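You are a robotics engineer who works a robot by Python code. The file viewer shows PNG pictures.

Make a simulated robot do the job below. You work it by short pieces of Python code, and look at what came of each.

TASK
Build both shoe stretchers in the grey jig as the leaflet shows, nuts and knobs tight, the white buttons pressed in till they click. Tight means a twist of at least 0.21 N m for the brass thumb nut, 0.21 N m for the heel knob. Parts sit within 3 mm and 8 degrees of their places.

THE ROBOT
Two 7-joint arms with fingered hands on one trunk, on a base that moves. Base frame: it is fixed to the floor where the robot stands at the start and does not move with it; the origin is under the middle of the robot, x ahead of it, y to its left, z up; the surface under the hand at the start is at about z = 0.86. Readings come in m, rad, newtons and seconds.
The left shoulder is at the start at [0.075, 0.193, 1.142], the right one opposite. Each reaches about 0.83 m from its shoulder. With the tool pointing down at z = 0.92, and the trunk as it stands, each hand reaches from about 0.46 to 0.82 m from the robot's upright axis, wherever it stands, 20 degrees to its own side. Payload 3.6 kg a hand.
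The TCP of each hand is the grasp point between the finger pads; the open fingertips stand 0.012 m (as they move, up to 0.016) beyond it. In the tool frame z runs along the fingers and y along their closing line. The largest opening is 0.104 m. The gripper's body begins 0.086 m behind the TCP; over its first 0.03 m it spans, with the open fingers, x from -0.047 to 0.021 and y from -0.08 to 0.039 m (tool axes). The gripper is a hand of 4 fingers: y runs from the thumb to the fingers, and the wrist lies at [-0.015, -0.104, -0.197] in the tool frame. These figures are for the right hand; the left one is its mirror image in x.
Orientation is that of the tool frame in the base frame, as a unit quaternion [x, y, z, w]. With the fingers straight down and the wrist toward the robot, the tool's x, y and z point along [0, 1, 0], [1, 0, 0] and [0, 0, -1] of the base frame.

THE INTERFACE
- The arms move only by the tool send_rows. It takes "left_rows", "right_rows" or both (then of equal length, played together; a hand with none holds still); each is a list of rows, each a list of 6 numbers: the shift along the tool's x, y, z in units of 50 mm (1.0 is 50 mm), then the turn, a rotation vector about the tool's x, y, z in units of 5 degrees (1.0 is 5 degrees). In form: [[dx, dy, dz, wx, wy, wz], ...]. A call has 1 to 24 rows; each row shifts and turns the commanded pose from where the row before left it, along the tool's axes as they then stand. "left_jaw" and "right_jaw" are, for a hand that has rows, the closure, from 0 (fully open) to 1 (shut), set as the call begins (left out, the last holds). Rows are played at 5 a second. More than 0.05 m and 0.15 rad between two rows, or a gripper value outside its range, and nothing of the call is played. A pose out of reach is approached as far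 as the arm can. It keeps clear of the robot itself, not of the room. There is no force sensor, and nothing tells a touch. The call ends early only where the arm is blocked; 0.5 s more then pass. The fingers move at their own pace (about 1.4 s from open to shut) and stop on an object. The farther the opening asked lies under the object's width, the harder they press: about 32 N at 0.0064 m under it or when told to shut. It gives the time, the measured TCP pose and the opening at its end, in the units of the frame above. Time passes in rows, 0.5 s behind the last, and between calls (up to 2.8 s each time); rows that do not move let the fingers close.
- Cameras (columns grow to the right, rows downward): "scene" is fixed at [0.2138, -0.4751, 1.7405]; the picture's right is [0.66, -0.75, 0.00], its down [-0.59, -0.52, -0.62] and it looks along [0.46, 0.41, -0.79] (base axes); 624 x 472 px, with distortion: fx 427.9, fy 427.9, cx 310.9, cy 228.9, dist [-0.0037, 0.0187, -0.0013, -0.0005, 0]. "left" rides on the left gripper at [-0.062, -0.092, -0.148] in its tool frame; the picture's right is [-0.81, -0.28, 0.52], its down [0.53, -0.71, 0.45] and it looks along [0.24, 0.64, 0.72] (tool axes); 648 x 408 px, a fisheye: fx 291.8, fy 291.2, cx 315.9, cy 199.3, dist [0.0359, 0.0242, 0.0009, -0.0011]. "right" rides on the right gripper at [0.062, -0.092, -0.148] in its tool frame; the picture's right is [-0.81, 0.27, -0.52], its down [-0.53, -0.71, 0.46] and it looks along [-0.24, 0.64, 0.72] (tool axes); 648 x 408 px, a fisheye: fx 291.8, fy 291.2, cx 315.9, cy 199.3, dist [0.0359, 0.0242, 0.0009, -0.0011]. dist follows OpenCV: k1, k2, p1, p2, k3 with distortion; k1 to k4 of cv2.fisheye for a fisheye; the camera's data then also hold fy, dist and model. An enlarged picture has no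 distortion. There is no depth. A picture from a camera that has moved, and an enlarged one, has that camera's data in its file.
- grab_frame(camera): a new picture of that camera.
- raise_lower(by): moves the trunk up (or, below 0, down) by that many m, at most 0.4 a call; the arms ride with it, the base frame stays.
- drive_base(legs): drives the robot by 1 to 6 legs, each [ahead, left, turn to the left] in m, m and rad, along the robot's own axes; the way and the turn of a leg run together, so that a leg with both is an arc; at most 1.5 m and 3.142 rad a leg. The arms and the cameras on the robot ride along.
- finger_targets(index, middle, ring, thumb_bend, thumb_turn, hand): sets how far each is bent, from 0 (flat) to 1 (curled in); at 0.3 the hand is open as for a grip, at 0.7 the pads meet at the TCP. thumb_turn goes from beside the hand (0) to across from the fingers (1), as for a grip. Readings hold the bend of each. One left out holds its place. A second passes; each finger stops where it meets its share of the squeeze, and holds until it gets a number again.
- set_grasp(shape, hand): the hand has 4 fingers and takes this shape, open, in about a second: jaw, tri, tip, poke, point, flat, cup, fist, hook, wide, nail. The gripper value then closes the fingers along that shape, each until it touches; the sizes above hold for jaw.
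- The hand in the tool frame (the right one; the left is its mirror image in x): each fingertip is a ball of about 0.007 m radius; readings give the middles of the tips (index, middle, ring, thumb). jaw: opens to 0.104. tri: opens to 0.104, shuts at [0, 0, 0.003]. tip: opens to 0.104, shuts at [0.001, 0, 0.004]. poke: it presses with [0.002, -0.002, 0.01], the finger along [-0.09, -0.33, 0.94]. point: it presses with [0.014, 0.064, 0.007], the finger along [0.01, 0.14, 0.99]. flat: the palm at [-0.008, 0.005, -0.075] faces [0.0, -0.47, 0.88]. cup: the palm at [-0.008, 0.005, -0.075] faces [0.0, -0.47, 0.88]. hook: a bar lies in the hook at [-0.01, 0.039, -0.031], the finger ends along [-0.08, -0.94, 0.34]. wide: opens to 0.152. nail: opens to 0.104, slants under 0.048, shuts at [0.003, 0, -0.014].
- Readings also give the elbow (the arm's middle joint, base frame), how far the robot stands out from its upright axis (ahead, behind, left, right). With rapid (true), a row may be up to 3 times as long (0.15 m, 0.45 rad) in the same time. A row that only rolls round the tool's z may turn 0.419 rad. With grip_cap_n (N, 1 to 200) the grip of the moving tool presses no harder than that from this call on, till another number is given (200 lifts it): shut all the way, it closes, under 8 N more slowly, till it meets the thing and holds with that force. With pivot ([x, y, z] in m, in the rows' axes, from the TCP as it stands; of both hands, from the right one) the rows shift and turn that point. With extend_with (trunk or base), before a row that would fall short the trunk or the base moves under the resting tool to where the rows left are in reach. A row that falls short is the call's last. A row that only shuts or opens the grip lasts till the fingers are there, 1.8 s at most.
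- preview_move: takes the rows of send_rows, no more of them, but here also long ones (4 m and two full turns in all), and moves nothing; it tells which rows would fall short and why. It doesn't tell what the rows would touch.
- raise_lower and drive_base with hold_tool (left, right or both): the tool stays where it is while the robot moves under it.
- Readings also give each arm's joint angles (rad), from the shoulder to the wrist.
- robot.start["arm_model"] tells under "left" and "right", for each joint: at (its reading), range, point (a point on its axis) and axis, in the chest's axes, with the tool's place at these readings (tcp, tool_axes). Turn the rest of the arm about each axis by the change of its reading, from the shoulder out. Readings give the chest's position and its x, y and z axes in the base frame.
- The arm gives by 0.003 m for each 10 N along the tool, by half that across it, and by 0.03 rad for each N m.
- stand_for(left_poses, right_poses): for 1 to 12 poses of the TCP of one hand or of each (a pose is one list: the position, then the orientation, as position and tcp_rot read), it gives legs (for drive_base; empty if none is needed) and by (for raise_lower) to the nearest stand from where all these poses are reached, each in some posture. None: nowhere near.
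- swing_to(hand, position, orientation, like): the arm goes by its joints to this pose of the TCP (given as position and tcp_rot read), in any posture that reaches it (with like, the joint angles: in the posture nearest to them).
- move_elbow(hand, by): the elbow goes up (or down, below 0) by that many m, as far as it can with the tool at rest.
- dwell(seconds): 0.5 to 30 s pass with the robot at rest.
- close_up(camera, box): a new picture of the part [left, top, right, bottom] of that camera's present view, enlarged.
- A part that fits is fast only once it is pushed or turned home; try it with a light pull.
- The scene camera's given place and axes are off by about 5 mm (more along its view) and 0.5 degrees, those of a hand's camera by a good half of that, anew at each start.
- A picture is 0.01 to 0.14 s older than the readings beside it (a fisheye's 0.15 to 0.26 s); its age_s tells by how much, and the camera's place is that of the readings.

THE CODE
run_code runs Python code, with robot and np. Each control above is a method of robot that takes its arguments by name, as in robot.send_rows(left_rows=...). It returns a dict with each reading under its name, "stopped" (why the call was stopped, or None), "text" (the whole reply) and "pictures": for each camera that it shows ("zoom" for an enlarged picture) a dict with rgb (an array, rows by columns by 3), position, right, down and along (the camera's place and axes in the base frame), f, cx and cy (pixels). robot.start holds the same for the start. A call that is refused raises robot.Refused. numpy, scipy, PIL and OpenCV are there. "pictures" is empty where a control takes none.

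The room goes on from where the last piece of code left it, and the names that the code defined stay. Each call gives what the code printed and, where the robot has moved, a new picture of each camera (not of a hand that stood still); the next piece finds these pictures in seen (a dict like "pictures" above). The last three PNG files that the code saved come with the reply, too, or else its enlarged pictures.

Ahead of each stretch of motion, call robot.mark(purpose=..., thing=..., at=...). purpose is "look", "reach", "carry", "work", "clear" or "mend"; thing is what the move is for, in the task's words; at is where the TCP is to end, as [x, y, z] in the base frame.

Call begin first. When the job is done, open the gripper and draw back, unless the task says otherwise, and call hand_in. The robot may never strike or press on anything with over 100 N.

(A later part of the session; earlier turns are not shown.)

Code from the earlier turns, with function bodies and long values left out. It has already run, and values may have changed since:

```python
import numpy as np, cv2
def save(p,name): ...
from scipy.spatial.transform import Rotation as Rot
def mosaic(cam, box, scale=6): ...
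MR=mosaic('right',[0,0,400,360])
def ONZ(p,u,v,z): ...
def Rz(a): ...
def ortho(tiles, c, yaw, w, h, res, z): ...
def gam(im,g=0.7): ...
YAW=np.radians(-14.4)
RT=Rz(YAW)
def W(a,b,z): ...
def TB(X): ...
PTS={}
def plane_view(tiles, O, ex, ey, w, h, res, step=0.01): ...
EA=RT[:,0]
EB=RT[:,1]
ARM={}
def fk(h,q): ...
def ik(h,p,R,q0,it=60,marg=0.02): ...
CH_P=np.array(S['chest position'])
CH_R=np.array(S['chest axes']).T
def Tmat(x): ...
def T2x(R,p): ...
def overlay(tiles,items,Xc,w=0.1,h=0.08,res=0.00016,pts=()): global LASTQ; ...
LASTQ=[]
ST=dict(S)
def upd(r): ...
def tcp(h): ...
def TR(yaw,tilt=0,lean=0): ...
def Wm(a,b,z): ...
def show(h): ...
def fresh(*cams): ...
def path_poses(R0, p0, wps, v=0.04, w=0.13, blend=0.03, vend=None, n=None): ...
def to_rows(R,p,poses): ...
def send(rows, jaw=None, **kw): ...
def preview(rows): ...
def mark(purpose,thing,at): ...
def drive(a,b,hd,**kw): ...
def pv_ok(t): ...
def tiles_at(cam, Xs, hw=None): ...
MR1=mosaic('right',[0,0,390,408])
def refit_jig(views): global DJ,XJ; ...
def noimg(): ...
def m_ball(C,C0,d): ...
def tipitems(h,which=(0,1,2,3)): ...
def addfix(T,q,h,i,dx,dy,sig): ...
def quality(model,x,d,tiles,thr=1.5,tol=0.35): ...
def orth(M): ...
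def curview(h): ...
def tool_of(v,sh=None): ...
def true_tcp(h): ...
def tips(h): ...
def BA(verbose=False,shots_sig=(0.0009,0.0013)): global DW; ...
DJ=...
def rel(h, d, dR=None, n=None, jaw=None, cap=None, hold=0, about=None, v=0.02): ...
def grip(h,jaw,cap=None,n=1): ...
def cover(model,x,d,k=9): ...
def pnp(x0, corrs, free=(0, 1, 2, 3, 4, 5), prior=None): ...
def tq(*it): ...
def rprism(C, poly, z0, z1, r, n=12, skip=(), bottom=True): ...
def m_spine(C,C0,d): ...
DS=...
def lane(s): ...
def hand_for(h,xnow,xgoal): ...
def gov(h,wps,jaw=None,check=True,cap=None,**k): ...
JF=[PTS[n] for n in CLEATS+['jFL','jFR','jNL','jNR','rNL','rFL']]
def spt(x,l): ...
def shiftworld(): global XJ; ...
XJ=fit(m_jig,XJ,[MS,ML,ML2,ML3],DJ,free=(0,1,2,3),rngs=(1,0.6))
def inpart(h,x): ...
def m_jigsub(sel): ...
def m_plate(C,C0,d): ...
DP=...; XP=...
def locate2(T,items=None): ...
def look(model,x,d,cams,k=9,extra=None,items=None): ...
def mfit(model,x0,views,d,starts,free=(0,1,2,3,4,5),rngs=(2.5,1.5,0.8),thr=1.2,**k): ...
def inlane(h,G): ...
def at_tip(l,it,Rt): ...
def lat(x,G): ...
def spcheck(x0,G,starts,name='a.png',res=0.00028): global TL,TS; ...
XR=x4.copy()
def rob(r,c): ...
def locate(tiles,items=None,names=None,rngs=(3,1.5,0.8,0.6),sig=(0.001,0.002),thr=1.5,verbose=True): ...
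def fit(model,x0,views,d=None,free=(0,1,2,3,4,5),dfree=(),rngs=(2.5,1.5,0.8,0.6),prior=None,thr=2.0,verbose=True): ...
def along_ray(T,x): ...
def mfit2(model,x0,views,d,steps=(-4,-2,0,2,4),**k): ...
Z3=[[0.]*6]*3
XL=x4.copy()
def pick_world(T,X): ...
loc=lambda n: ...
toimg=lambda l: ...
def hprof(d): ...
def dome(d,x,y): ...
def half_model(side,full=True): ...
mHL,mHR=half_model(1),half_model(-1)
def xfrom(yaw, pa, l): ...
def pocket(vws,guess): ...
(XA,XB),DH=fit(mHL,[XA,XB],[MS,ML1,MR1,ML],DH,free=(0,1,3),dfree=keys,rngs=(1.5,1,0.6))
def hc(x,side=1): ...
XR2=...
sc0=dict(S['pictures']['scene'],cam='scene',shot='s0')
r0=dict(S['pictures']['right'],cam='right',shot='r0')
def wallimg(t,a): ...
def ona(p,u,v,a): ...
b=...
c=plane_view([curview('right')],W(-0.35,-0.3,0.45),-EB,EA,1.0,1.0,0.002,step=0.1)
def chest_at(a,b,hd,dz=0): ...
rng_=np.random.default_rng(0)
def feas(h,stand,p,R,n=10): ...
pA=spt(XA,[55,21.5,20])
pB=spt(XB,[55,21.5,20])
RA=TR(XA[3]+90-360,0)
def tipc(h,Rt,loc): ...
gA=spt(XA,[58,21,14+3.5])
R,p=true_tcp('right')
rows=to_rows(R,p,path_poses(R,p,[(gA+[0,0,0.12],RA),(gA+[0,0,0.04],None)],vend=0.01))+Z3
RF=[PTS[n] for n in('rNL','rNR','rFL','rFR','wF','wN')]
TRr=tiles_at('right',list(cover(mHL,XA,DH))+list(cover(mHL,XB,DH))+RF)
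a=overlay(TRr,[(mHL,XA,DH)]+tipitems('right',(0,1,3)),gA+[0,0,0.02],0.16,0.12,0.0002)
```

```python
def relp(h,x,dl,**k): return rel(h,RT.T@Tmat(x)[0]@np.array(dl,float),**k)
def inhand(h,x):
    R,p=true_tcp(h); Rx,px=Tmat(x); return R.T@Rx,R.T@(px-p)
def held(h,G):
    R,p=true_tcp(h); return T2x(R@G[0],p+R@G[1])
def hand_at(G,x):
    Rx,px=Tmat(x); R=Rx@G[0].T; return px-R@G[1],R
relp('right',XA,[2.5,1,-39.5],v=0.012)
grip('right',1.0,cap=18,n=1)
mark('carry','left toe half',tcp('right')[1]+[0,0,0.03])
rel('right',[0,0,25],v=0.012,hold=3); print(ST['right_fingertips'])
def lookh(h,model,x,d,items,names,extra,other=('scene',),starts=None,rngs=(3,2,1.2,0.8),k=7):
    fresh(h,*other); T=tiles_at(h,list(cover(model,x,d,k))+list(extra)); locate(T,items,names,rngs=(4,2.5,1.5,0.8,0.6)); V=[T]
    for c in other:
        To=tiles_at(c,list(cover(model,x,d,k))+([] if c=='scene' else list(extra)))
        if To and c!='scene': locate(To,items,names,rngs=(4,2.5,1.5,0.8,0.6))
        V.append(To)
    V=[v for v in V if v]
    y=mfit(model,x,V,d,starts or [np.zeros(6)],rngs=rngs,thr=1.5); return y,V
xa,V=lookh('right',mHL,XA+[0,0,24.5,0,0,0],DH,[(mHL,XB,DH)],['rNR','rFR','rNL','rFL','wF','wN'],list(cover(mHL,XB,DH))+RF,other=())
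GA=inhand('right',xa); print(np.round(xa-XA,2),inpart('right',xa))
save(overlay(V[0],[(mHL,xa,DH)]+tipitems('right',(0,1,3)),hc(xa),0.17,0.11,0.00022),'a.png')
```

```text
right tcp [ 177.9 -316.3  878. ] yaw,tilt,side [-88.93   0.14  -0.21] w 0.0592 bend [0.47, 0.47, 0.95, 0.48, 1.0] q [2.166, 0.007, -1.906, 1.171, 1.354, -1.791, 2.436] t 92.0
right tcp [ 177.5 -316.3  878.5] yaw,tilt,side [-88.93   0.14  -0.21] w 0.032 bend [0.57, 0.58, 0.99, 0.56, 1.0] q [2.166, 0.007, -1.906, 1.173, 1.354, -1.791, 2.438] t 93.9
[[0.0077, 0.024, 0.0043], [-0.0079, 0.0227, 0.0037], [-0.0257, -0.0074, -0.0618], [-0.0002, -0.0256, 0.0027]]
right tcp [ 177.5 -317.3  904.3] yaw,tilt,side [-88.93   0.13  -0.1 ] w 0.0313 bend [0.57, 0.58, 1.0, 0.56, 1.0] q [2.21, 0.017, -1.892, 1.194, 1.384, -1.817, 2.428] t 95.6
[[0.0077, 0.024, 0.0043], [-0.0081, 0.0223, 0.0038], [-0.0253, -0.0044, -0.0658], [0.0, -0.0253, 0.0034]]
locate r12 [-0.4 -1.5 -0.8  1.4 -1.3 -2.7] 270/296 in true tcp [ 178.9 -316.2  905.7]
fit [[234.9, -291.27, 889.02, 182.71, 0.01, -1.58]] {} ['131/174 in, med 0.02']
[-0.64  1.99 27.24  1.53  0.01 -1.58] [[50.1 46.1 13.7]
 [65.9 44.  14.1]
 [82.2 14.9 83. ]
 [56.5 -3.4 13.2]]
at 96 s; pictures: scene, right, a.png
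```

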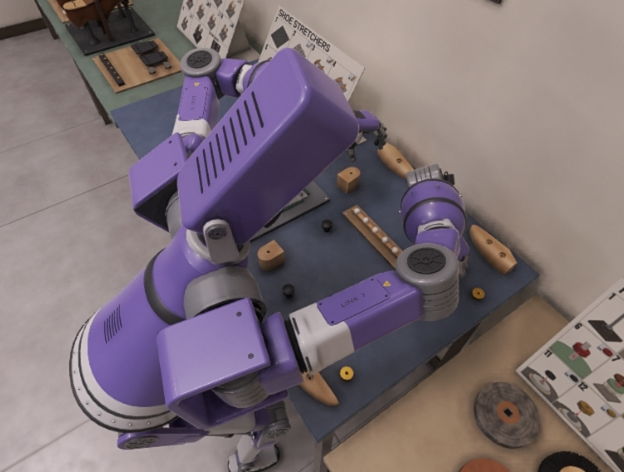

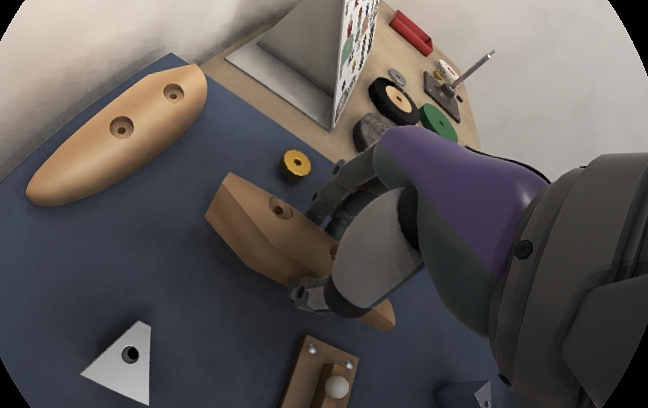

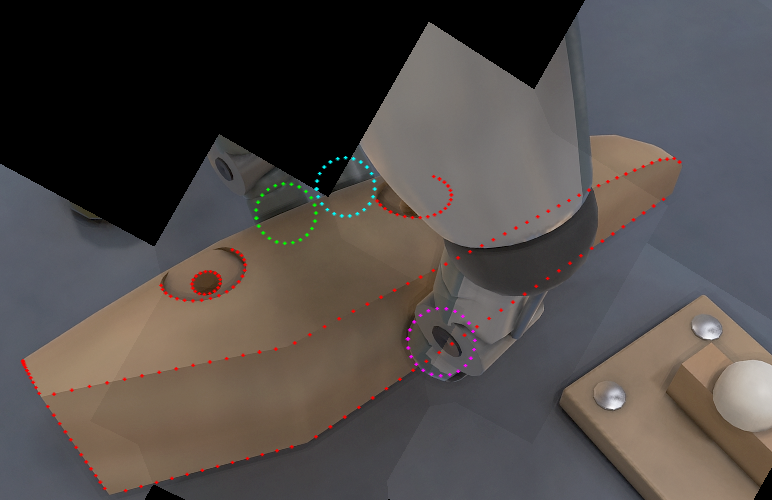

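```python
def rob_pt(x,y,z):
    bx,by,th=ST['robot x, y, heading']; return np.array([bx,by,0])+Rz(th)@np.array([x,y,z])
RB=TR(XB[3]-90,12); gB=spt(XB,[59,21.5,16.8])-RB[:,2]*0.0035
Rr,pr=true_tcp('right'); fresh('left'); Rl,pl=true_tcp('left')
wait=rob_pt(0.5,-0.33,1.0)
rr_=to_rows(Rr,pr,path_poses(Rr,pr,[(pr+[0,0,0.06],Rr),(wait,TR(25))],v=0.04,w=0.13))
rl_=[[0.]*6]*8+to_rows(Rl,pl,path_poses(Rl,pl,[(gB+[0,0,0.09]-EA*0.015,RB),(gB+[0,0,0.045]-EA*0.004,None)],vend=0.01))
n=max(len(rr_),len(rl_)); rr_+=[[0.]*6]*(n-len(rr_)); rl_+=[[0.]*6]*(n-len(rl_)); print(n)
t=preview({'right':rr_,'left':rl_}); print(t[:400]); assert pv_ok(t)
mark('reach','left toe half',gB)
send({'right':rr_+Z3,'left':rl_+Z3},{'left':0.42}); show('right'); show('left')
fresh()
TL=tiles_at('left',list(cover(mHL,XB,DH))+RF)
locate(TL,[(mHL,XB,DH)],names=['rNR','rFR','wF'],rngs=(5,3,1.5,0.8,0.6))
print(ST['left_fingertips']);print(inpart('left',XB))
save(overlay(TL,[(mHL,XB,DH)]+tipitems('left',(0,1,3)),gB+[0,0,0.02],0.16,0.12,0.00025),'a.png')
```

```text
21
every row is in reach
left fingertips at the last pose, as now bent (base frame): [[1.005, -0.425, 0.93], [1.011, -0.408, 0.93], [0.963, -0.375, 0.979], [0.938, -0.393, 0.915]]
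right fingertips at the last pose, as now bent (base frame): [[0.644, -0.57, 0.994], [0.646, -0.587, 0.994], [0.621, -0.609, 1.064], [0.597, -0.588, 0.995]]
right tcp [  30.6 -594.7  999.4] yaw,tilt,side [24.79  0.1   0.23] w 0.0316 bend [0.57, 0.59, 1.0, 0.56, 1.0] q [2.494, 1.388, -1.85, 1.794, 1.866, -1.045, -0.33] t 100.5
left tcp [ 325.5 -335.   926.1] yaw,tilt,side [-4.26 12.01 -0.  ] w 0.0599 bend [0.47, 0.47, 0.95, 0.47, 1.0] q [2.178, 0.086, -1.894, 1.052, 0.923, -1.072, 1.442] t 100.5
locate l45 [-1.  -0.2  2.7  0.8 -1.2 -0.6] 142/144 in true tcp [ 328.7 -334.3  926.3]
[[-0.0082, 0.0365, 0.0043], [0.0093, 0.0369, 0.0047], [0.0247, -0.0064, -0.0563], [0.0001, -0.038, 0.003]]
[[ 49.8 -14.1  68. ]
 [ 67.3 -14.7  67.7]
 [ 83.1  40.4 118.2]
 [ 58.5  58.9  53.6]]
at 101 s; pictures: scene, right, left, a.png
```

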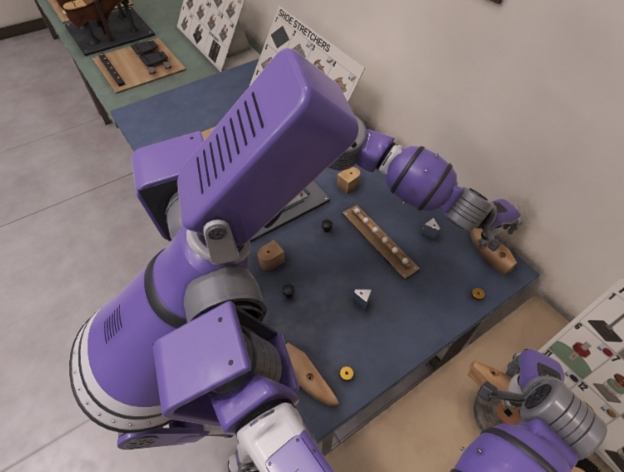

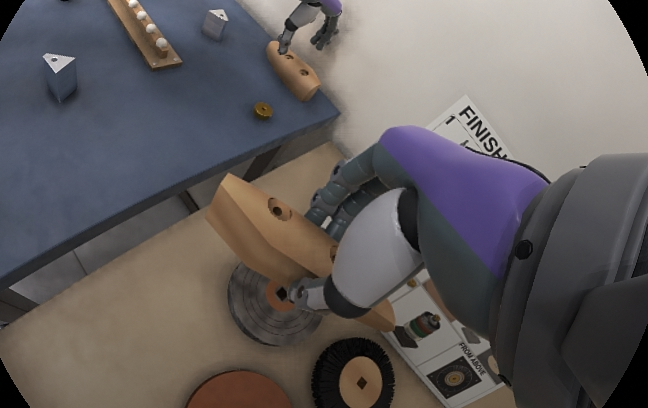

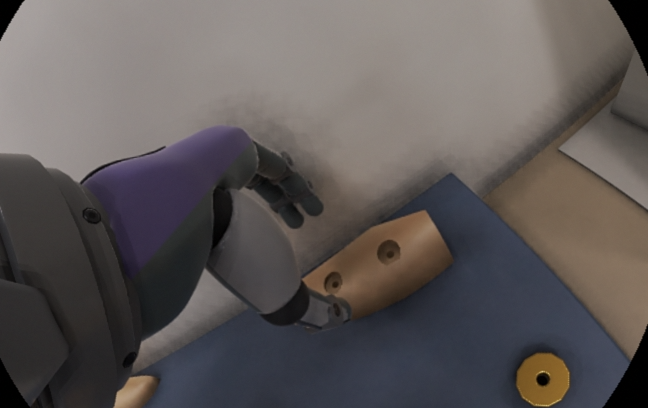

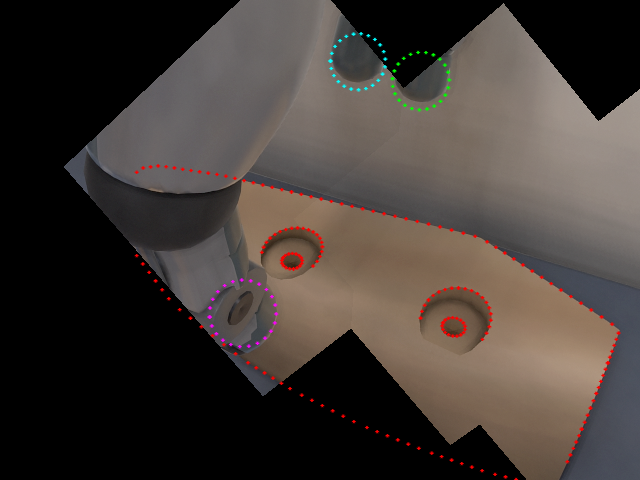

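```python
MS2=mosaic('scene',[250,200,520,420])
relp('left',XB,[0.5,-1,-43.3],v=0.012)
grip('left',1.0,cap=18,n=1)
mark('carry','left toe half',tcp('left')[1]+[0,0,0.03])
rel('left',[-4,0,25],v=0.012,hold=3); print(ST['left_fingertips'])
xb,V=lookh('left',mHL,XB+[-4,0,25,0,0,0],DH,[],['rNR','rFR','wF'],RF,other=('scene',),rngs=(4,3,2,1.2,0.8))
xb=fit(mHL,xb,V[:1],DH,rngs=(2,1,0.6))
GB=inhand('left',xb); print(np.round(xb-XB,2),inpart('left',xb))
XR2=fit(mHR,XR2,[MS2,MR1],DH,free=(0,1,3),rngs=(2,1,0.6))
save(overlay(V[0],[(mHL,xb,DH)]+tipitems('left',(0,1,3)),hc(xb),0.17,0.11,0.00025),'a.png')
```

```text
left tcp [ 326.6 -334.6  882.7] yaw,tilt,side [-4.26 12.01 -0.  ] w 0.0599 bend [0.47, 0.47, 0.95, 0.47, 1.0] q [2.101, 0.065, -1.934, 1.007, 0.867, -1.014, 1.494] t 102.9
left tcp [ 326.6 -333.8  883.7] yaw,tilt,side [-4.26 11.92  0.07] w 0.0324 bend [0.58, 0.58, 1.0, 0.56, 1.0] q [2.103, 0.065, -1.934, 1.007, 0.869, -1.014, 1.491] t 105.1
[[-0.0095, 0.0227, 0.0037], [0.0079, 0.0227, 0.0037], [0.025, -0.005, -0.0646], [0.0001, -0.0274, 0.003]]
left tcp [ 322.8 -333.9  908.2] yaw,tilt,side [-3.68 12.08  0.03] w 0.0005 bend [0.69, 0.7, 0.95, 0.71, 1.0] q [2.143, 0.086, -1.906, 1.059, 0.885, -1.066, 1.485] t 107.0
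[[-0.0085, 0.0074, 0.0043], [0.0094, 0.0052, 0.0036], [0.0247, -0.0076, -0.0551], [0.0, -0.0073, 0.0026]]
locate l48 [0. 0. 0. 0. 0. 0.] 0/0 in true tcp [ 322.4 -333.5  908.7]
fit [[347.18, -392.57, 880.97, 86.14, -2.64, 1.11]] {} ['17/192 in, med 0.30', '20/217 in, med 0.61']
fit [[347.67, -392.33, 881.8, 85.97, -4.14, -1.3]] {} ['21/192 in, med 0.13']
[ 0.49  1.57 20.01 -0.16 -4.14 -1.3 ] [[50.  20.7 21.1]
 [67.9 23.1 20.1]
 [87.  46.8 74.2]
 [58.3 35.5 19.5]]
fit [[-209.28, -284.62, 861.79, -87.06, 0.0, 0.0]] {} ['118/142 in, med 0.05', '104/106 in, med 0.09']
at 107 s; pictures: scene, left, a.png
```

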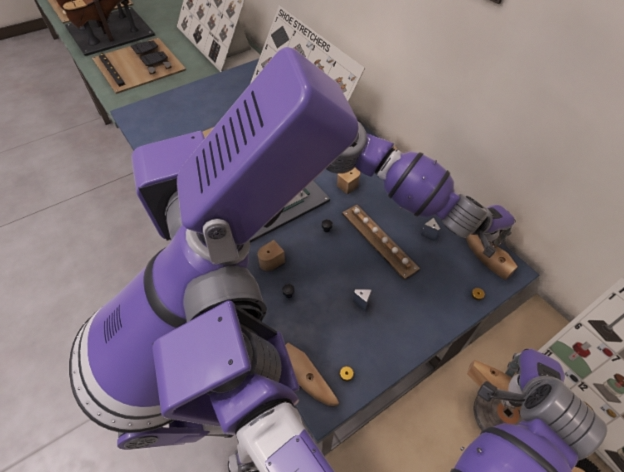

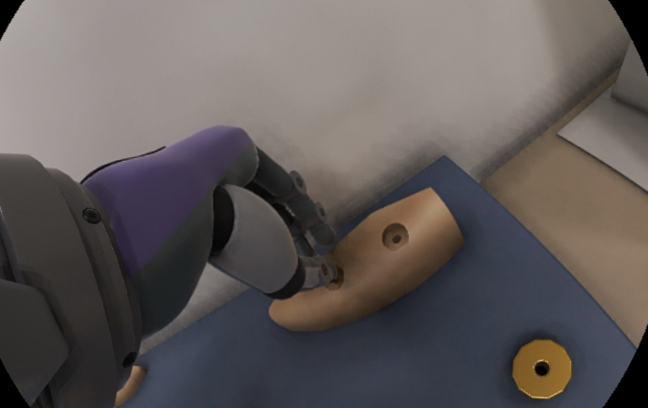

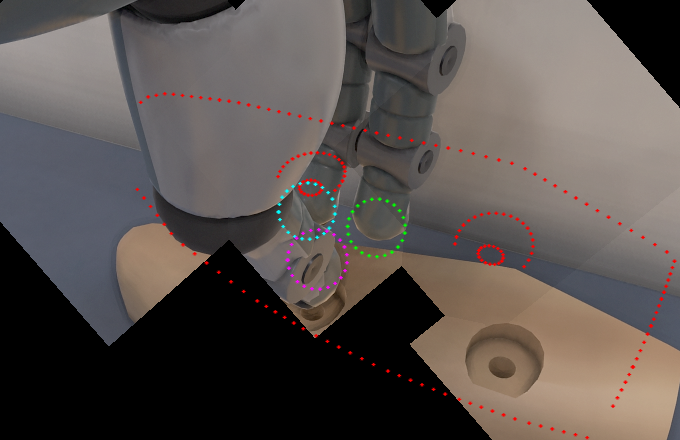

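```python
fresh(); TS=tiles_at('scene',cover(mHL,XB,DH)); TL=tiles_at('left',list(cover(mHL,XB,DH))+list(cover(mHL,XB+[-10,0,0,0,0,0],DH)))
q=LASTQ[-1]
xb=pnp(XB,[(q,(502,368),(21.05,26.07,32.3)),(q,(514,269),(24.1,0.9,38))],free=(0,1,3))
xb=mfit(mHL,xb,[TS],DH,[np.zeros(6),[2,0,0,0,0,0],[0,2,0,0,0,0],[0,0,0,3,0,0],[0,0,0,-3,0,0]],free=(0,1,3),rngs=(4,2.5,1.5,0.8)); print(np.round(xb-XB,2))
locate(TL,[(mHL,xb,DH)],names=[],rngs=(4,2.5,1.5,0.8,0.6)); print(inpart('left',xb))
save(np.hstack([overlay(TS,[(mHL,xb,DH),(mHL,XB,DH)],hc(xb),0.17,0.12,0.00025),overlay(TL,[(mHL,xb,DH)]+tipitems('left',(0,1,3)),hc(xb),0.17,0.12,0.00025)]),'a.png')
```

```text
pnp [ 336.97 -400.32  861.79   92.46    0.      0.  ] res [ 0.  -0.1 -0.   0.1]
fit [[338.02, -400.25, 861.79, 91.98, 0.0, 0.0]] {} ['161/217 in, med 0.07']
[-9.16 -6.35  0.    5.85  0.    0.  ]
locate l48 [ 0.2 -0.1  2.8  0.7 -0.2  0.2] 115/129 in true tcp [ 324.7 -333.2  907.1]
[[58.2  3.8 42.6]
 [76.3  4.3 42.9]
 [94.  27.4 97.6]
 [68.1 17.6 41.2]]
at 107 s; pictures: a.png
```

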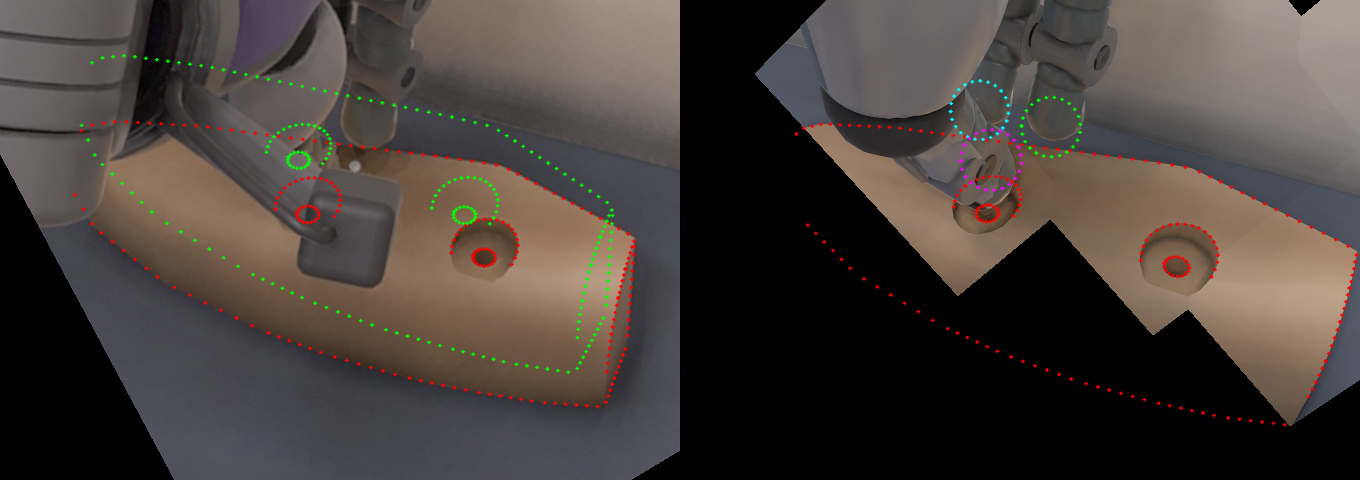

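```python
XB=xb.copy()
RB=TR(XB[3]-90,-3); gB=spt(XB,[59,21,11])-RB[:,2]*0.0037
R,p=true_tcp('left')
rows=to_rows(R,p,path_poses(R,p,[(gB+[0,0,0.042],RB)],v=0.01,w=0.06))+[[0.]*6]
R2,p2=RB,gB+[0,0,0.042]
rows+=to_rows(R2,p2,path_poses(R2,p2,[(gB+[0,0,0.012],RB)],v=0.012))
t=preview({'left':rows}); print(t[:300]); assert pv_ok(t)
mark('mend','left toe half',gB)
send({'left':rows+Z3},{'left':0.42}); show('left'); fresh('left')
TL=tiles_at('left',cover(mHL,XB,DH)); locate(TL,[(mHL,XB,DH)],names=[],rngs=(4,2.5,1.5,0.8,0.6)); t=inpart('left',XB); print(t)
relp('left',XB,[59-t[3,0],21-(t[3,1]+t[:2,1].mean())/2,11-(t[3,2]+t[:2,2].mean())/2],v=0.008)
grip('left',1.0,cap=16,n=1)
mark('carry','left toe half',tcp('left')[1]+[0,0,0.03])
rel('left',[0,0,20],v=0.01,hold=3); print(ST['left_fingertips'])
fresh('left'); TL=tiles_at('left',cover(mHL,XB+[0,0,20,0,0,0],DH))
xb=mfit(mHL,XB+[0,0,20,0,0,0],[TL],DH,[np.zeros(6),[0,0,0,0,0,4],[0,0,0,0,0,-4],[0,0,0,3,0,0],[0,0,0,-3,0,0]],rngs=(4,2.5,1.5,0.8))
GB=inhand('left',xb); print(np.round(xb-XB,2),inpart('left',xb))
save(overlay(TL,[(mHL,xb,DH)]+tipitems('left',(0,1,3)),hc(xb),0.17,0.11,0.00025),'a.png')
```

```text
every row is in reach
left fingertips at the last pose, as now bent (base frame): [[0.964, -0.42, 0.884], [0.965, -0.402, 0.884], [0.96, -0.384, 0.944], [0.951, -0.408, 0.886]]
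left tcp [ 312.2 -343.3  888.4] yaw,tilt,side [ 1.65 -3.1  -0.02] w 0.061 bend [0.47, 0.47, 0.95, 0.46, 1.0] q [2.04, -0.086, -1.679, 0.628, 1.087, -1.171, 1.134] t 110.3
locate l49 [-0.3  0.4  1.5  0.  -0.2 -0.2] 118/125 in true tcp [ 314.1 -342.7  887.9]
[[ 49.1 -14.2  19.8]
 [ 67.7 -14.4  20.8]
 [ 83.   26.4  81.5]
 [ 58.5  59.8  25.4]]
left tcp [ 315.2 -341.9  875.7] yaw,tilt,side [ 1.65 -3.1  -0.02] w 0.061 bend [0.47, 0.47, 0.95, 0.46, 1.0] q [2.018, -0.099, -1.677, 0.59, 1.079, -1.145, 1.121] t 111.3
left tcp [ 315.2 -341.8  876.2] yaw,tilt,side [ 1.65 -3.1  -0.02] w 0.0319 bend [0.58, 0.58, 1.0, 0.56, 1.0] q [2.018, -0.099, -1.677, 0.59, 1.079, -1.147, 1.121] t 113.4
[[-0.0092, 0.0238, 0.0039], [0.0087, 0.0219, 0.0038], [0.0249, -0.006, -0.065], [0.0002, -0.0274, 0.0023]]
left tcp [ 315.  -342.8  896.9] yaw,tilt,side [ 1.65 -3.1  -0.02] w 0.0319 bend [0.58, 0.58, 1.0, 0.56, 1.0] q [2.049, -0.091, -1.658, 0.613, 1.086, -1.183, 1.114] t 114.9
[[-0.0092, 0.0238, 0.0039], [0.0087, 0.0219, 0.0038], [0.0251, -0.0053, -0.0644], [0.0002, -0.0274, 0.0023]]
fit [[335.31, -401.1, 882.84, 92.22, -0.39, 0.49]] {} ['111/186 in, med 0.07']
[-2.71 -0.85 21.06  0.24 -0.39  0.49] [[50.6 -4.7  9.5]
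 [68.5 -2.9  9.5]
 [85.6 21.  78.7]
 [60.5 46.3 13.3]]
at 115 s; pictures: scene, left, a.png
```

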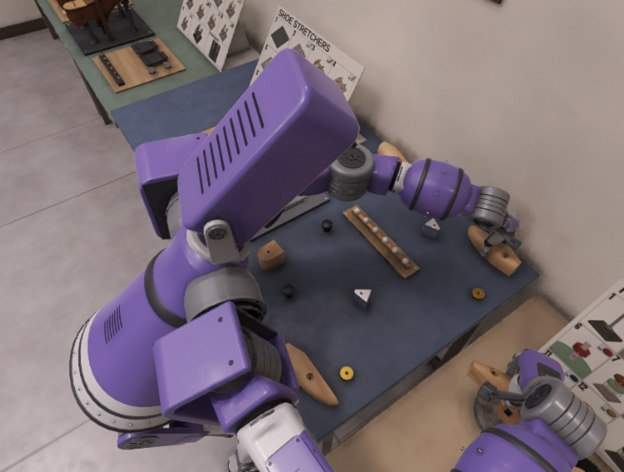

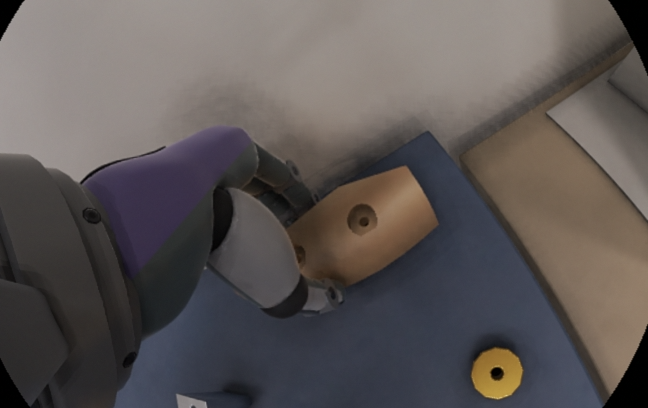

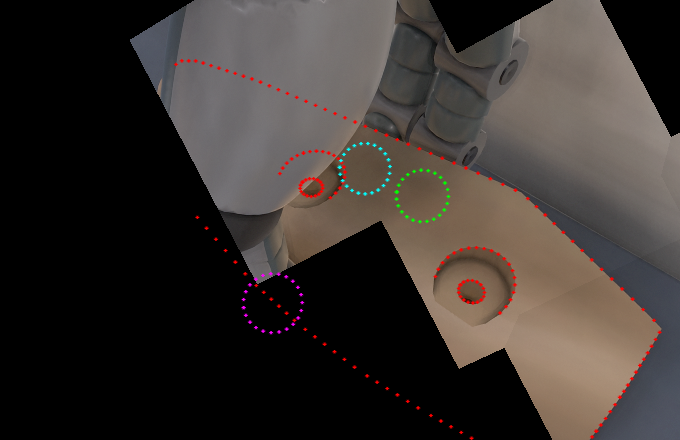

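```python
R,p=true_tcp('left')
mark('carry','left toe half',hand_at(GB,XL)[0])
gov('left',[(p+[0,0,0.05]-EA*0.02,R),(rob_pt(0.52,0.17,0.985),TR(-75,-3))],v=0.04,w=0.12)
drive(-535,130,0); fresh(); show('left'); show('right')
xg=XL+[0,0,19,0,0,0]
R,p=true_tcp('left')
rows=to_rows(R,p,path_poses(R,p,[hand_at(GB,xg+[0,8,40,0,0,0]),hand_at(GB,xg+[0,3,3,0,0,0])],v=0.03,vend=0.008))
t=preview({'left':rows}); print(t[:300]); assert pv_ok(t)
send({'left':rows+Z3}); show('left')
SP=lambda: [(m_plate,XP,DP),(m_spine,XR,DS),(m_spine,XL,DS),(m_jigsub(('R0','R3','R5','R1','L1','L5','L4')),XJ,DJ)]
JF2=JF+[spt(x,[k,0,0]) for x in (XR,XL) for k in (-128,-60,0,60)]
fresh('left'); x0=held('left',GB)
xb,V=lookh('left',mHL,x0,DH,SP(),None,JF2,other=('scene',))
xb1=fit(mHL,xb,V[:1],DH,rngs=(1.5,0.8,0.6))
def relto(x,G):
    R0,p0=Tmat(G);R1,p1=Tmat(x); return np.round(np.r_[(p1-p0)@R0*1000,Rot.from_matrix(R0.T@R1).as_euler('ZYX',degrees=True)],2)
print(relto(xb,XL),relto(xb1,XL))
save(np.hstack([overlay(v,[(mHL,xb,DH),(m_spine,XL,DS)],spt(XL,[50,10,20]),0.17,0.13,0.00024) for v in V]),'a.png')
```

```text
left tcp [ 176.  -115.7  984.9] yaw,tilt,side [-74.69  -2.98  -0.09] w 0.0322 bend [0.58, 0.58, 1.0, 0.56, 1.0] q [2.093, 1.0, -1.433, 1.785, 1.761, -1.134, -0.29] t 118.6
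base [-537.6  132.2   -0.2] chest [0.3049, 0.2503, 1.1534]
left tcp [-18.5 302.6 983.4] yaw,tilt,side [-60.43  -3.26  -0.14] w 0.0317 bend [0.58, 0.59, 1.0, 0.56, 1.0] q [2.093, 0.998, -1.433, 1.784, 1.763, -1.134, -0.29] t 121.5
right tcp [ -38.1 -197.6  998.6] yaw,tilt,side [39.21  0.13  0.22] w 0.0319 bend [0.57, 0.58, 1.0, 0.56, 1.0] q [2.517, 1.386, -1.892, 1.792, 1.869, -1.03, -0.335] t 121.5
every row is in reach
left fingertips at the last pose, as now bent (base frame): [[0.79, 0.216, 0.909], [0.807, 0.211, 0.908], [0.829, 0.229, 0.978], [0.811, 0.261, 0.912]]
left tcp [  4.  244.8 913.5] yaw,tilt,side [-90.33  -2.83  -0.48] w 0.0317 bend [0.58, 0.59, 1.0, 0.56, 1.0] q [1.936, 0.714, -1.419, 1.449, 1.92, -1.225, -0.927] t 123.8
locate l55 [ 1.7  0.6  1.7  1.9 -1.6  0.1] 467/625 in true tcp [  3.1 246.2 911.9]
fit [[-56.18, 225.97, 896.48, 1.21, -1.24, -1.26]] {} ['138/186 in, med 0.12', '138/178 in, med 0.06']
fit [[-56.14, 225.84, 895.89, 1.21, -1.43, -1.0]] {} ['134/186 in, med 0.07']
[-0.    3.52 17.8   1.15 -1.24 -1.26] [ 0.03  3.39 17.21  1.15 -1.43 -1.  ]
at 124 s; pictures: scene, right, left, a.png
```

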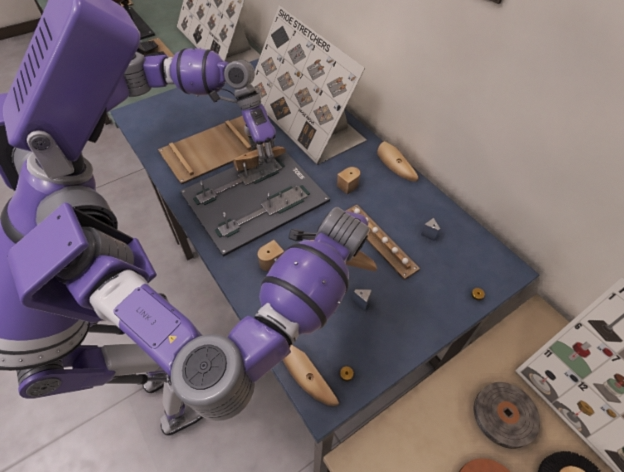

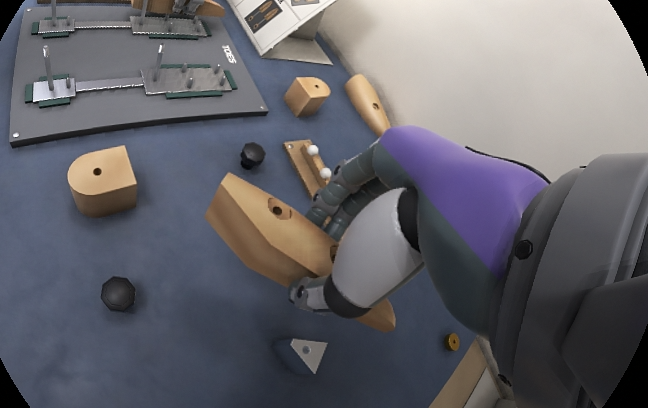

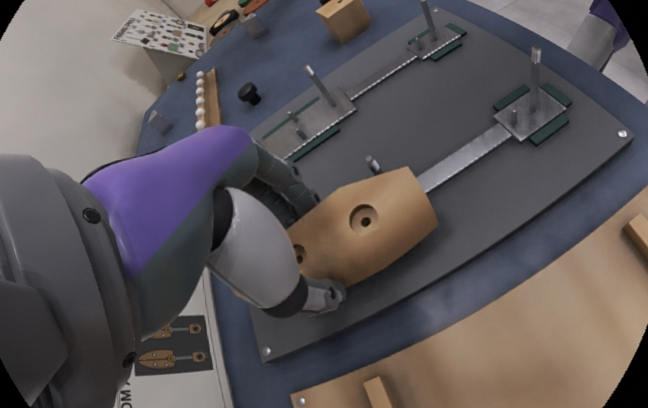

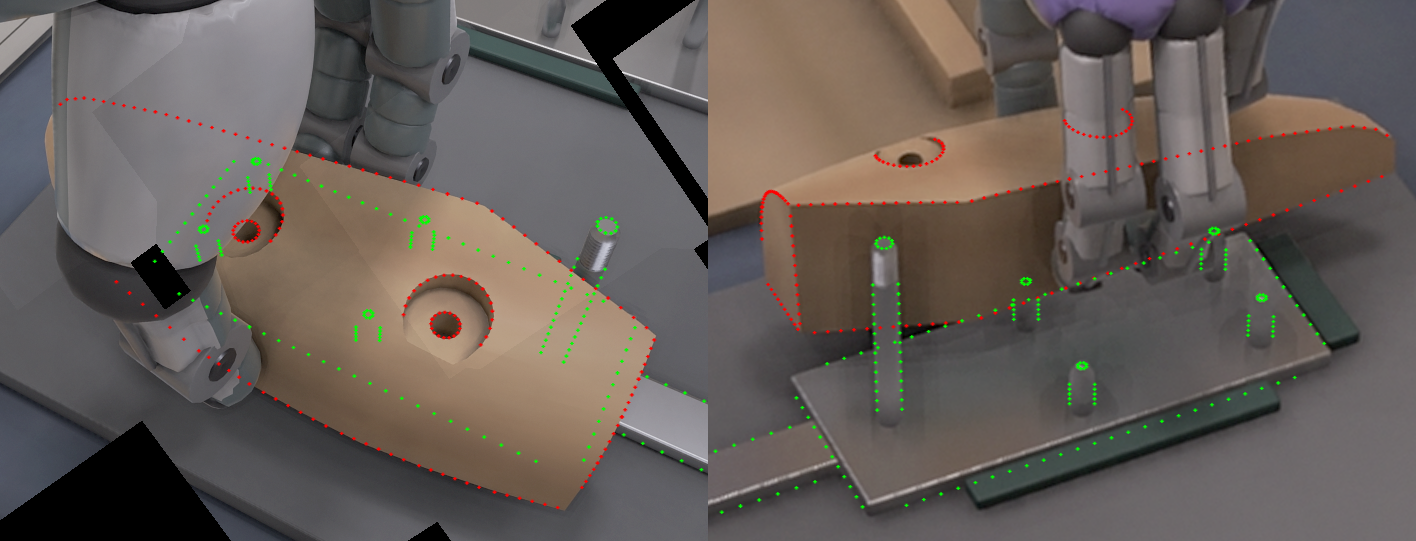

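```python
xb=(xb+xb1)/2; GB=inhand('left',xb)
def move_part(h,G,xs,v=0.005,w=0.03,blend=0.001,tail=3,vend=None,jaw=None,**kw):
    R,p=true_tcp(h); rows=to_rows(R,p,path_poses(R,p,[hand_at(G,x) for x in xs],v=v,w=w,blend=blend,vend=vend))+[[0.]*6]*tail
    ok=send({h:rows},None if jaw is None else {h:jaw},**kw); fresh(h); show(h); return ok
mark('carry','left toe half',hand_at(GB,XL)[0])
move_part('left',GB,[XL+[0,0,16.5,0,0,0],XL+[0,0,6,0,0,0]],v=0.004)
def hcheck(h,model,G,goal,other=('scene',),img=True,items=None,starts=None):
    global V
    x0=held(h,G); 
    x,V=lookh(h,model,x0,DH,SP() if items is None else items,None,JF2,other=other,starts=starts)
    print('rel',relto(x,goal),'in-hand change',relto(x,held(h,G)),ST[h+'_fingertips'])
    if img: save(np.hstack([overlay(v,[(model,x,DH)],spt(goal,[50,0,20]),0.17,0.12,0.0003) for v in V]),'a.png')
    else: noimg()
    return x
xb=hcheck('left',mHL,GB,XL)
```

```text
left tcp [  4.4 239.  901.5] yaw,tilt,side [-91.64  -3.55  -1.89] w 0.0315 bend [0.58, 0.59, 1.0, 0.56, 1.0] q [1.922, 0.674, -1.426, 1.403, 1.916, -1.246, -0.946] t 126.1
locate l56 [ 2.1  1.6  0.6 -0.2 -0.3 -0.6] 465/614 in true tcp [  3.5 239.8 900.6]
fit [[-56.58, 221.35, 885.8, -0.17, -0.3, -0.28]] {} ['141/186 in, med 0.11', '130/178 in, med 0.06']
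rel [-0.41 -1.1   7.12 -0.23 -0.3  -0.28] in-hand change [-0.    0.23 -0.19 -0.04 -0.29 -0.1 ] [[-0.0094, 0.0212, 0.004], [0.0091, 0.0219, 0.0042], [0.025, -0.0047, -0.0647], [0.0002, -0.0274, 0.0023]]
at 126 s; pictures: scene, left, a.png
```

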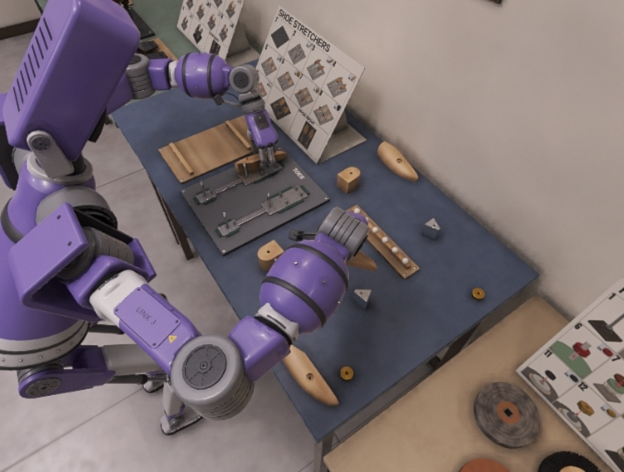

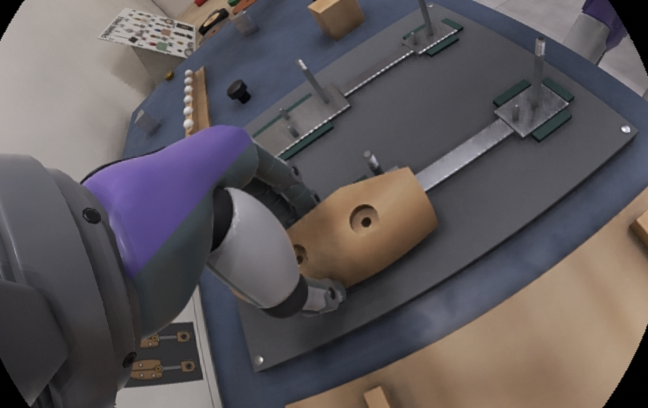

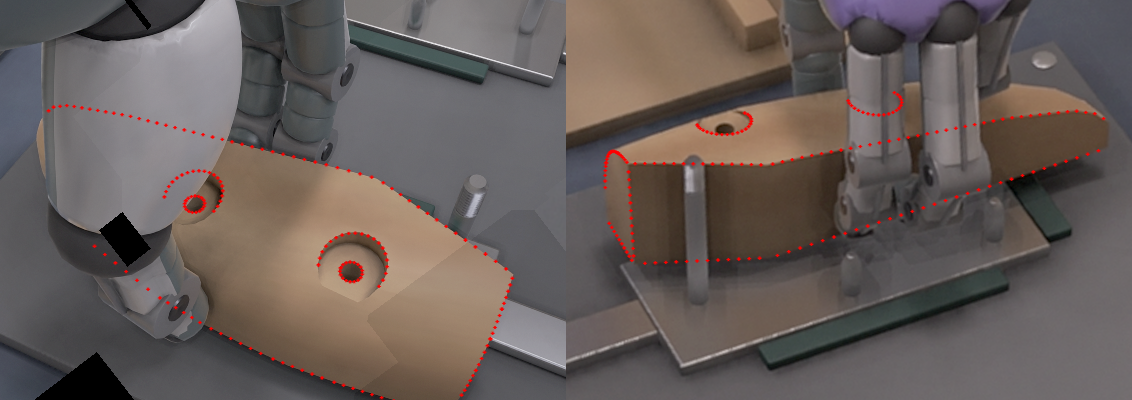

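```python
GB=inhand('left',xb)
move_part('left',GB,[XL+[0,0,4,0,0,0],XL+[0,0,-2,0,0,0]],v=0.003)
xb=hcheck('left',mHL,GB,XL)
XLn=fit(m_spine,XL,V,DS,free=(0,1,3),rngs=(1.5,0.8,0.6),thr=1.2); print(relto(XLn,XL))
```

```text
left tcp [  4.5 240.3 893.9] yaw,tilt,side [-91.65  -3.75  -2.15] w 0.0315 bend [0.58, 0.59, 1.0, 0.56, 1.0] q [1.908, 0.667, -1.428, 1.388, 1.911, -1.246, -0.956] t 127.8
locate l57 [ 2.   0.5  1.9  0.6 -0.7 -0.2] 501/666 in true tcp [  4.  240.7 893.1]
fit [[-56.17, 222.44, 878.99, -0.24, 0.03, -0.33]] {} ['135/186 in, med 0.12', '136/178 in, med 0.06']
rel [ 0.01 -0.01  0.31 -0.3   0.03 -0.33] in-hand change [ 0.01  0.12  0.39 -0.09 -0.09 -0.28] [[-0.0094, 0.0212, 0.004], [0.0091, 0.0219, 0.0042], [0.025, -0.0047, -0.0647], [0.0002, -0.0274, 0.0023]]
fit [[-56.2, 222.44, 878.68, 0.04, 0.0, 0.0]] {} ['138/327 in, med 0.15', '131/327 in, med 0.26']
[-0.03 -0.01  0.   -0.02  0.    0.  ]
at 128 s; pictures: scene, left, a.png
```

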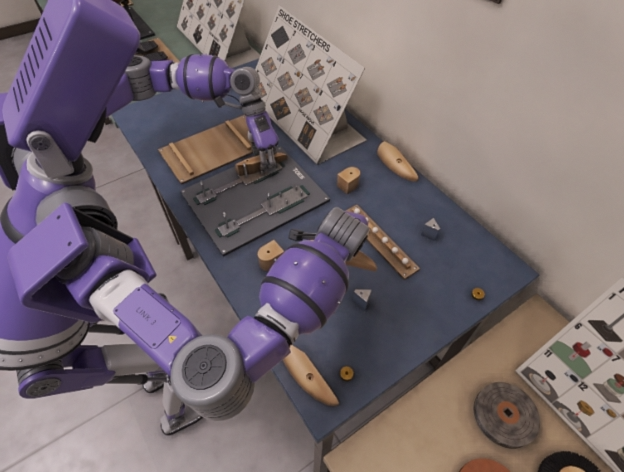

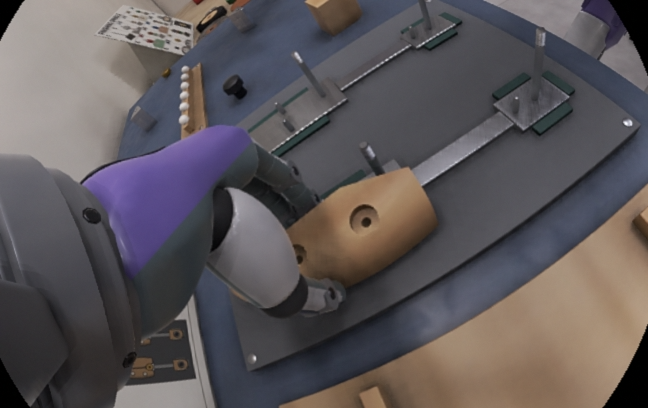

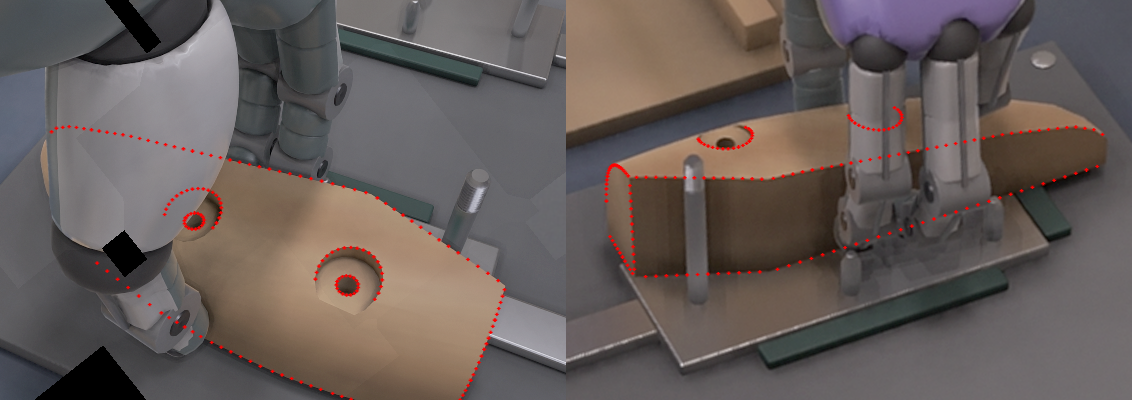

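```python
mark('work','left toe half',tcp('left')[1])
rel('left',[0,0,-2.5],n=2,hold=2); xb=hcheck('left',mHL,GB,XL,img=False)
rel('left',[0,0,6.5],n=3,hold=3); xb2=hcheck('left',mHL,GB,XL)
XLn=fit(m_spine,XL,V,DS,rngs=(2,1.5,0.8,0.6),thr=1.2); print(relto(XLn,XL))
```

```text
left tcp [  4.5 240.2 893.6] yaw,tilt,side [-91.65  -3.75  -2.15] w 0.0318 bend [0.58, 0.59, 1.0, 0.56, 1.0] q [1.908, 0.665, -1.428, 1.388, 1.911, -1.244, -0.956] t 128.7
locate l58 [ 1.9  0.5  1.9  0.6 -0.7 -0.3] 493/664 in true tcp [  4.1 240.6 892.8]
fit [[-56.16, 222.44, 878.98, -0.2, 0.06, -0.33]] {} ['135/186 in, med 0.12', '131/178 in, med 0.06']
rel [ 0.02 -0.01  0.3  -0.27  0.06 -0.33] in-hand change [-0.03  0.23  0.75 -0.07 -0.   -0.26] [[-0.0094, 0.0212, 0.004], [0.0091, 0.0219, 0.0042], [0.025, -0.0047, -0.0647], [0.0002, -0.0274, 0.0023]]
left tcp [  4.5 239.5 894.5] yaw,tilt,side [-91.91  -3.96  -2.3 ] w 0.0318 bend [0.58, 0.59, 1.0, 0.56, 1.0] q [1.911, 0.665, -1.424, 1.388, 1.911, -1.25, -0.953] t 130.0
locate l59 [ 1.6  0.9  1.6  0.7 -0.5 -1.4] 494/667 in true tcp [  4.2 240.6 894.9]
fit [[-55.71, 222.0, 880.15, 0.12, -0.22, -0.26]] {} ['131/186 in, med 0.10', '127/178 in, med 0.07']
rel [ 0.46 -0.46  1.47  0.06 -0.22 -0.26] in-hand change [ 0.27 -0.22 -0.27  0.29 -0.37 -0.28] [[-0.0094, 0.0212, 0.004], [0.01, 0.0215, 0.004], [0.025, -0.0047, -0.0647], [-0.0014, -0.0267, 0.0042]]
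fit [[-56.21, 222.41, 878.5, 0.03, 0.06, -0.04]] {} ['138/327 in, med 0.15', '138/327 in, med 0.24']
[-0.03 -0.04 -0.17 -0.03  0.06 -0.04]
at 130 s; pictures: scene, z.png, a.png
```

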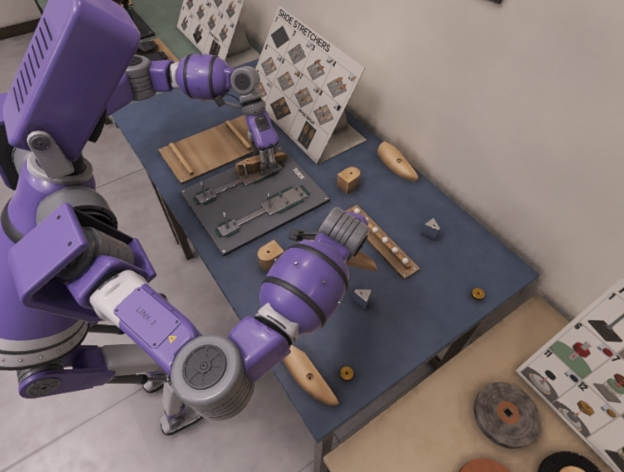

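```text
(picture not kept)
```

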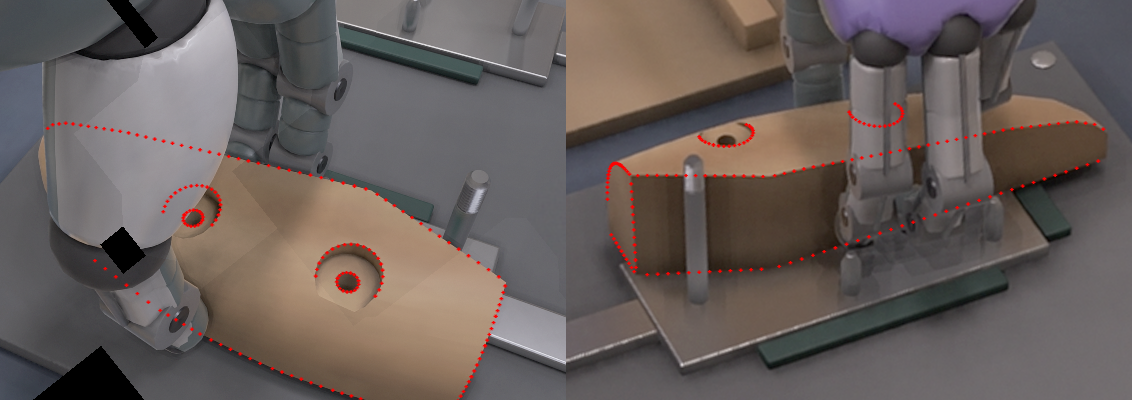

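```python
rel('left',[-0.4,0.4,-2.5],n=1)
mark('clear','left toe half',Wm(-20,340,1010))
send({'left':[[0.]*6]*2},{'left':0.56}); fresh('left')
Rl,pl=true_tcp('left'); Rr,pr=true_tcp('right')
rl_=to_rows(Rl,pl,path_poses(Rl,pl,[(pl+[0,0,0.045]+EB*0.002,Rl),(pl+[0,0,0.075]+EB*0.01,Rl),(Wm(-45,390,1000),TR(-40,5))],v=0.03,blend=0.015))
send({'left':rl_}); show('left')
xg=XR+[0,0,20,0,0,0]
mark('carry','left toe half',hand_at(GA,XR)[0])
fresh('right'); Rr,pr=true_tcp('right')
rr_=to_rows(Rr,pr,path_poses(Rr,pr,[hand_at(GA,xg+[0,4,52,0,0,0]),hand_at(GA,xg+[0,2,0,0,0,0])],v=0.035,vend=0.008,blend=0.02))
t=preview({'right':rr_}); print(t[:300]); assert pv_ok(t)
send({'right':rr_+Z3}); show('right'); fresh('right')
PLACED=[(mHL,XL+[0,0,0.3,0,0,0],DH)]
SP=lambda: [(m_plate,XP,DP),(m_spine,XR,DS),(m_spine,XL,DS),(m_jigsub(('R3','R5','R1','L1','L5','L4')),XJ,DJ)]+PLACED
xa=hcheck('right',mHL,GA,XR,other=('left',))
```

```text
left tcp [  6.1 237.6 894.2] yaw,tilt,side [-91.91  -3.96  -2.3 ] w 0.0318 bend [0.58, 0.59, 1.0, 0.56, 1.0] q [1.908, 0.665, -1.424, 1.386, 1.909, -1.248, -0.955] t 130.7
left tcp [-45.5 388.8 998.2] yaw,tilt,side [-40.19   5.22   0.14] w 0.0456 bend [0.52, 0.53, 0.95, 0.53, 1.0] q [2.051, 1.368, -1.377, 2.009, 1.67, -0.974, -0.068] t 135.2
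every row is in reach
right fingertips at the last pose, as now bent (base frame): [[0.768, 0.134, 0.913], [0.785, 0.127, 0.913], [0.793, 0.096, 0.982], [0.763, 0.085, 0.912]]
right tcp [  3.3 112.6 915.2] yaw,tilt,side [88.42  1.52 -0.13] w 0.0317 bend [0.57, 0.58, 1.0, 0.56, 1.0] q [2.124, 0.559, -1.747, 1.457, 2.114, -0.915, -0.855] t 138.5
locate r17 [ 1.1 -0.5  0.8  2.3 -1.9 -2.5] 584/798 in true tcp [  2.4 114.7 916.4]
locate l62 [ 0.7  2.4  1.1  1.  -0.6  2.1] 538/936 in true tcp [-45.9 388.8 997.9]
fit [[-54.69, 92.92, 897.74, -0.26, -1.23, -0.88]] {} ['131/174 in, med 0.05', '145/178 in, med 0.09']
rel [ 1.72  3.2  18.9  -0.42 -1.23 -0.88] in-hand change [ 0.07  0.06 -1.26 -0.31 -1.19 -0.87] [[0.0091, 0.024, 0.0037], [-0.0089, 0.0223, 0.0036], [-0.0252, -0.0043, -0.0658], [0.0001, -0.0252, 0.0021]]
at 139 s; pictures: scene, right, left, a.png
```

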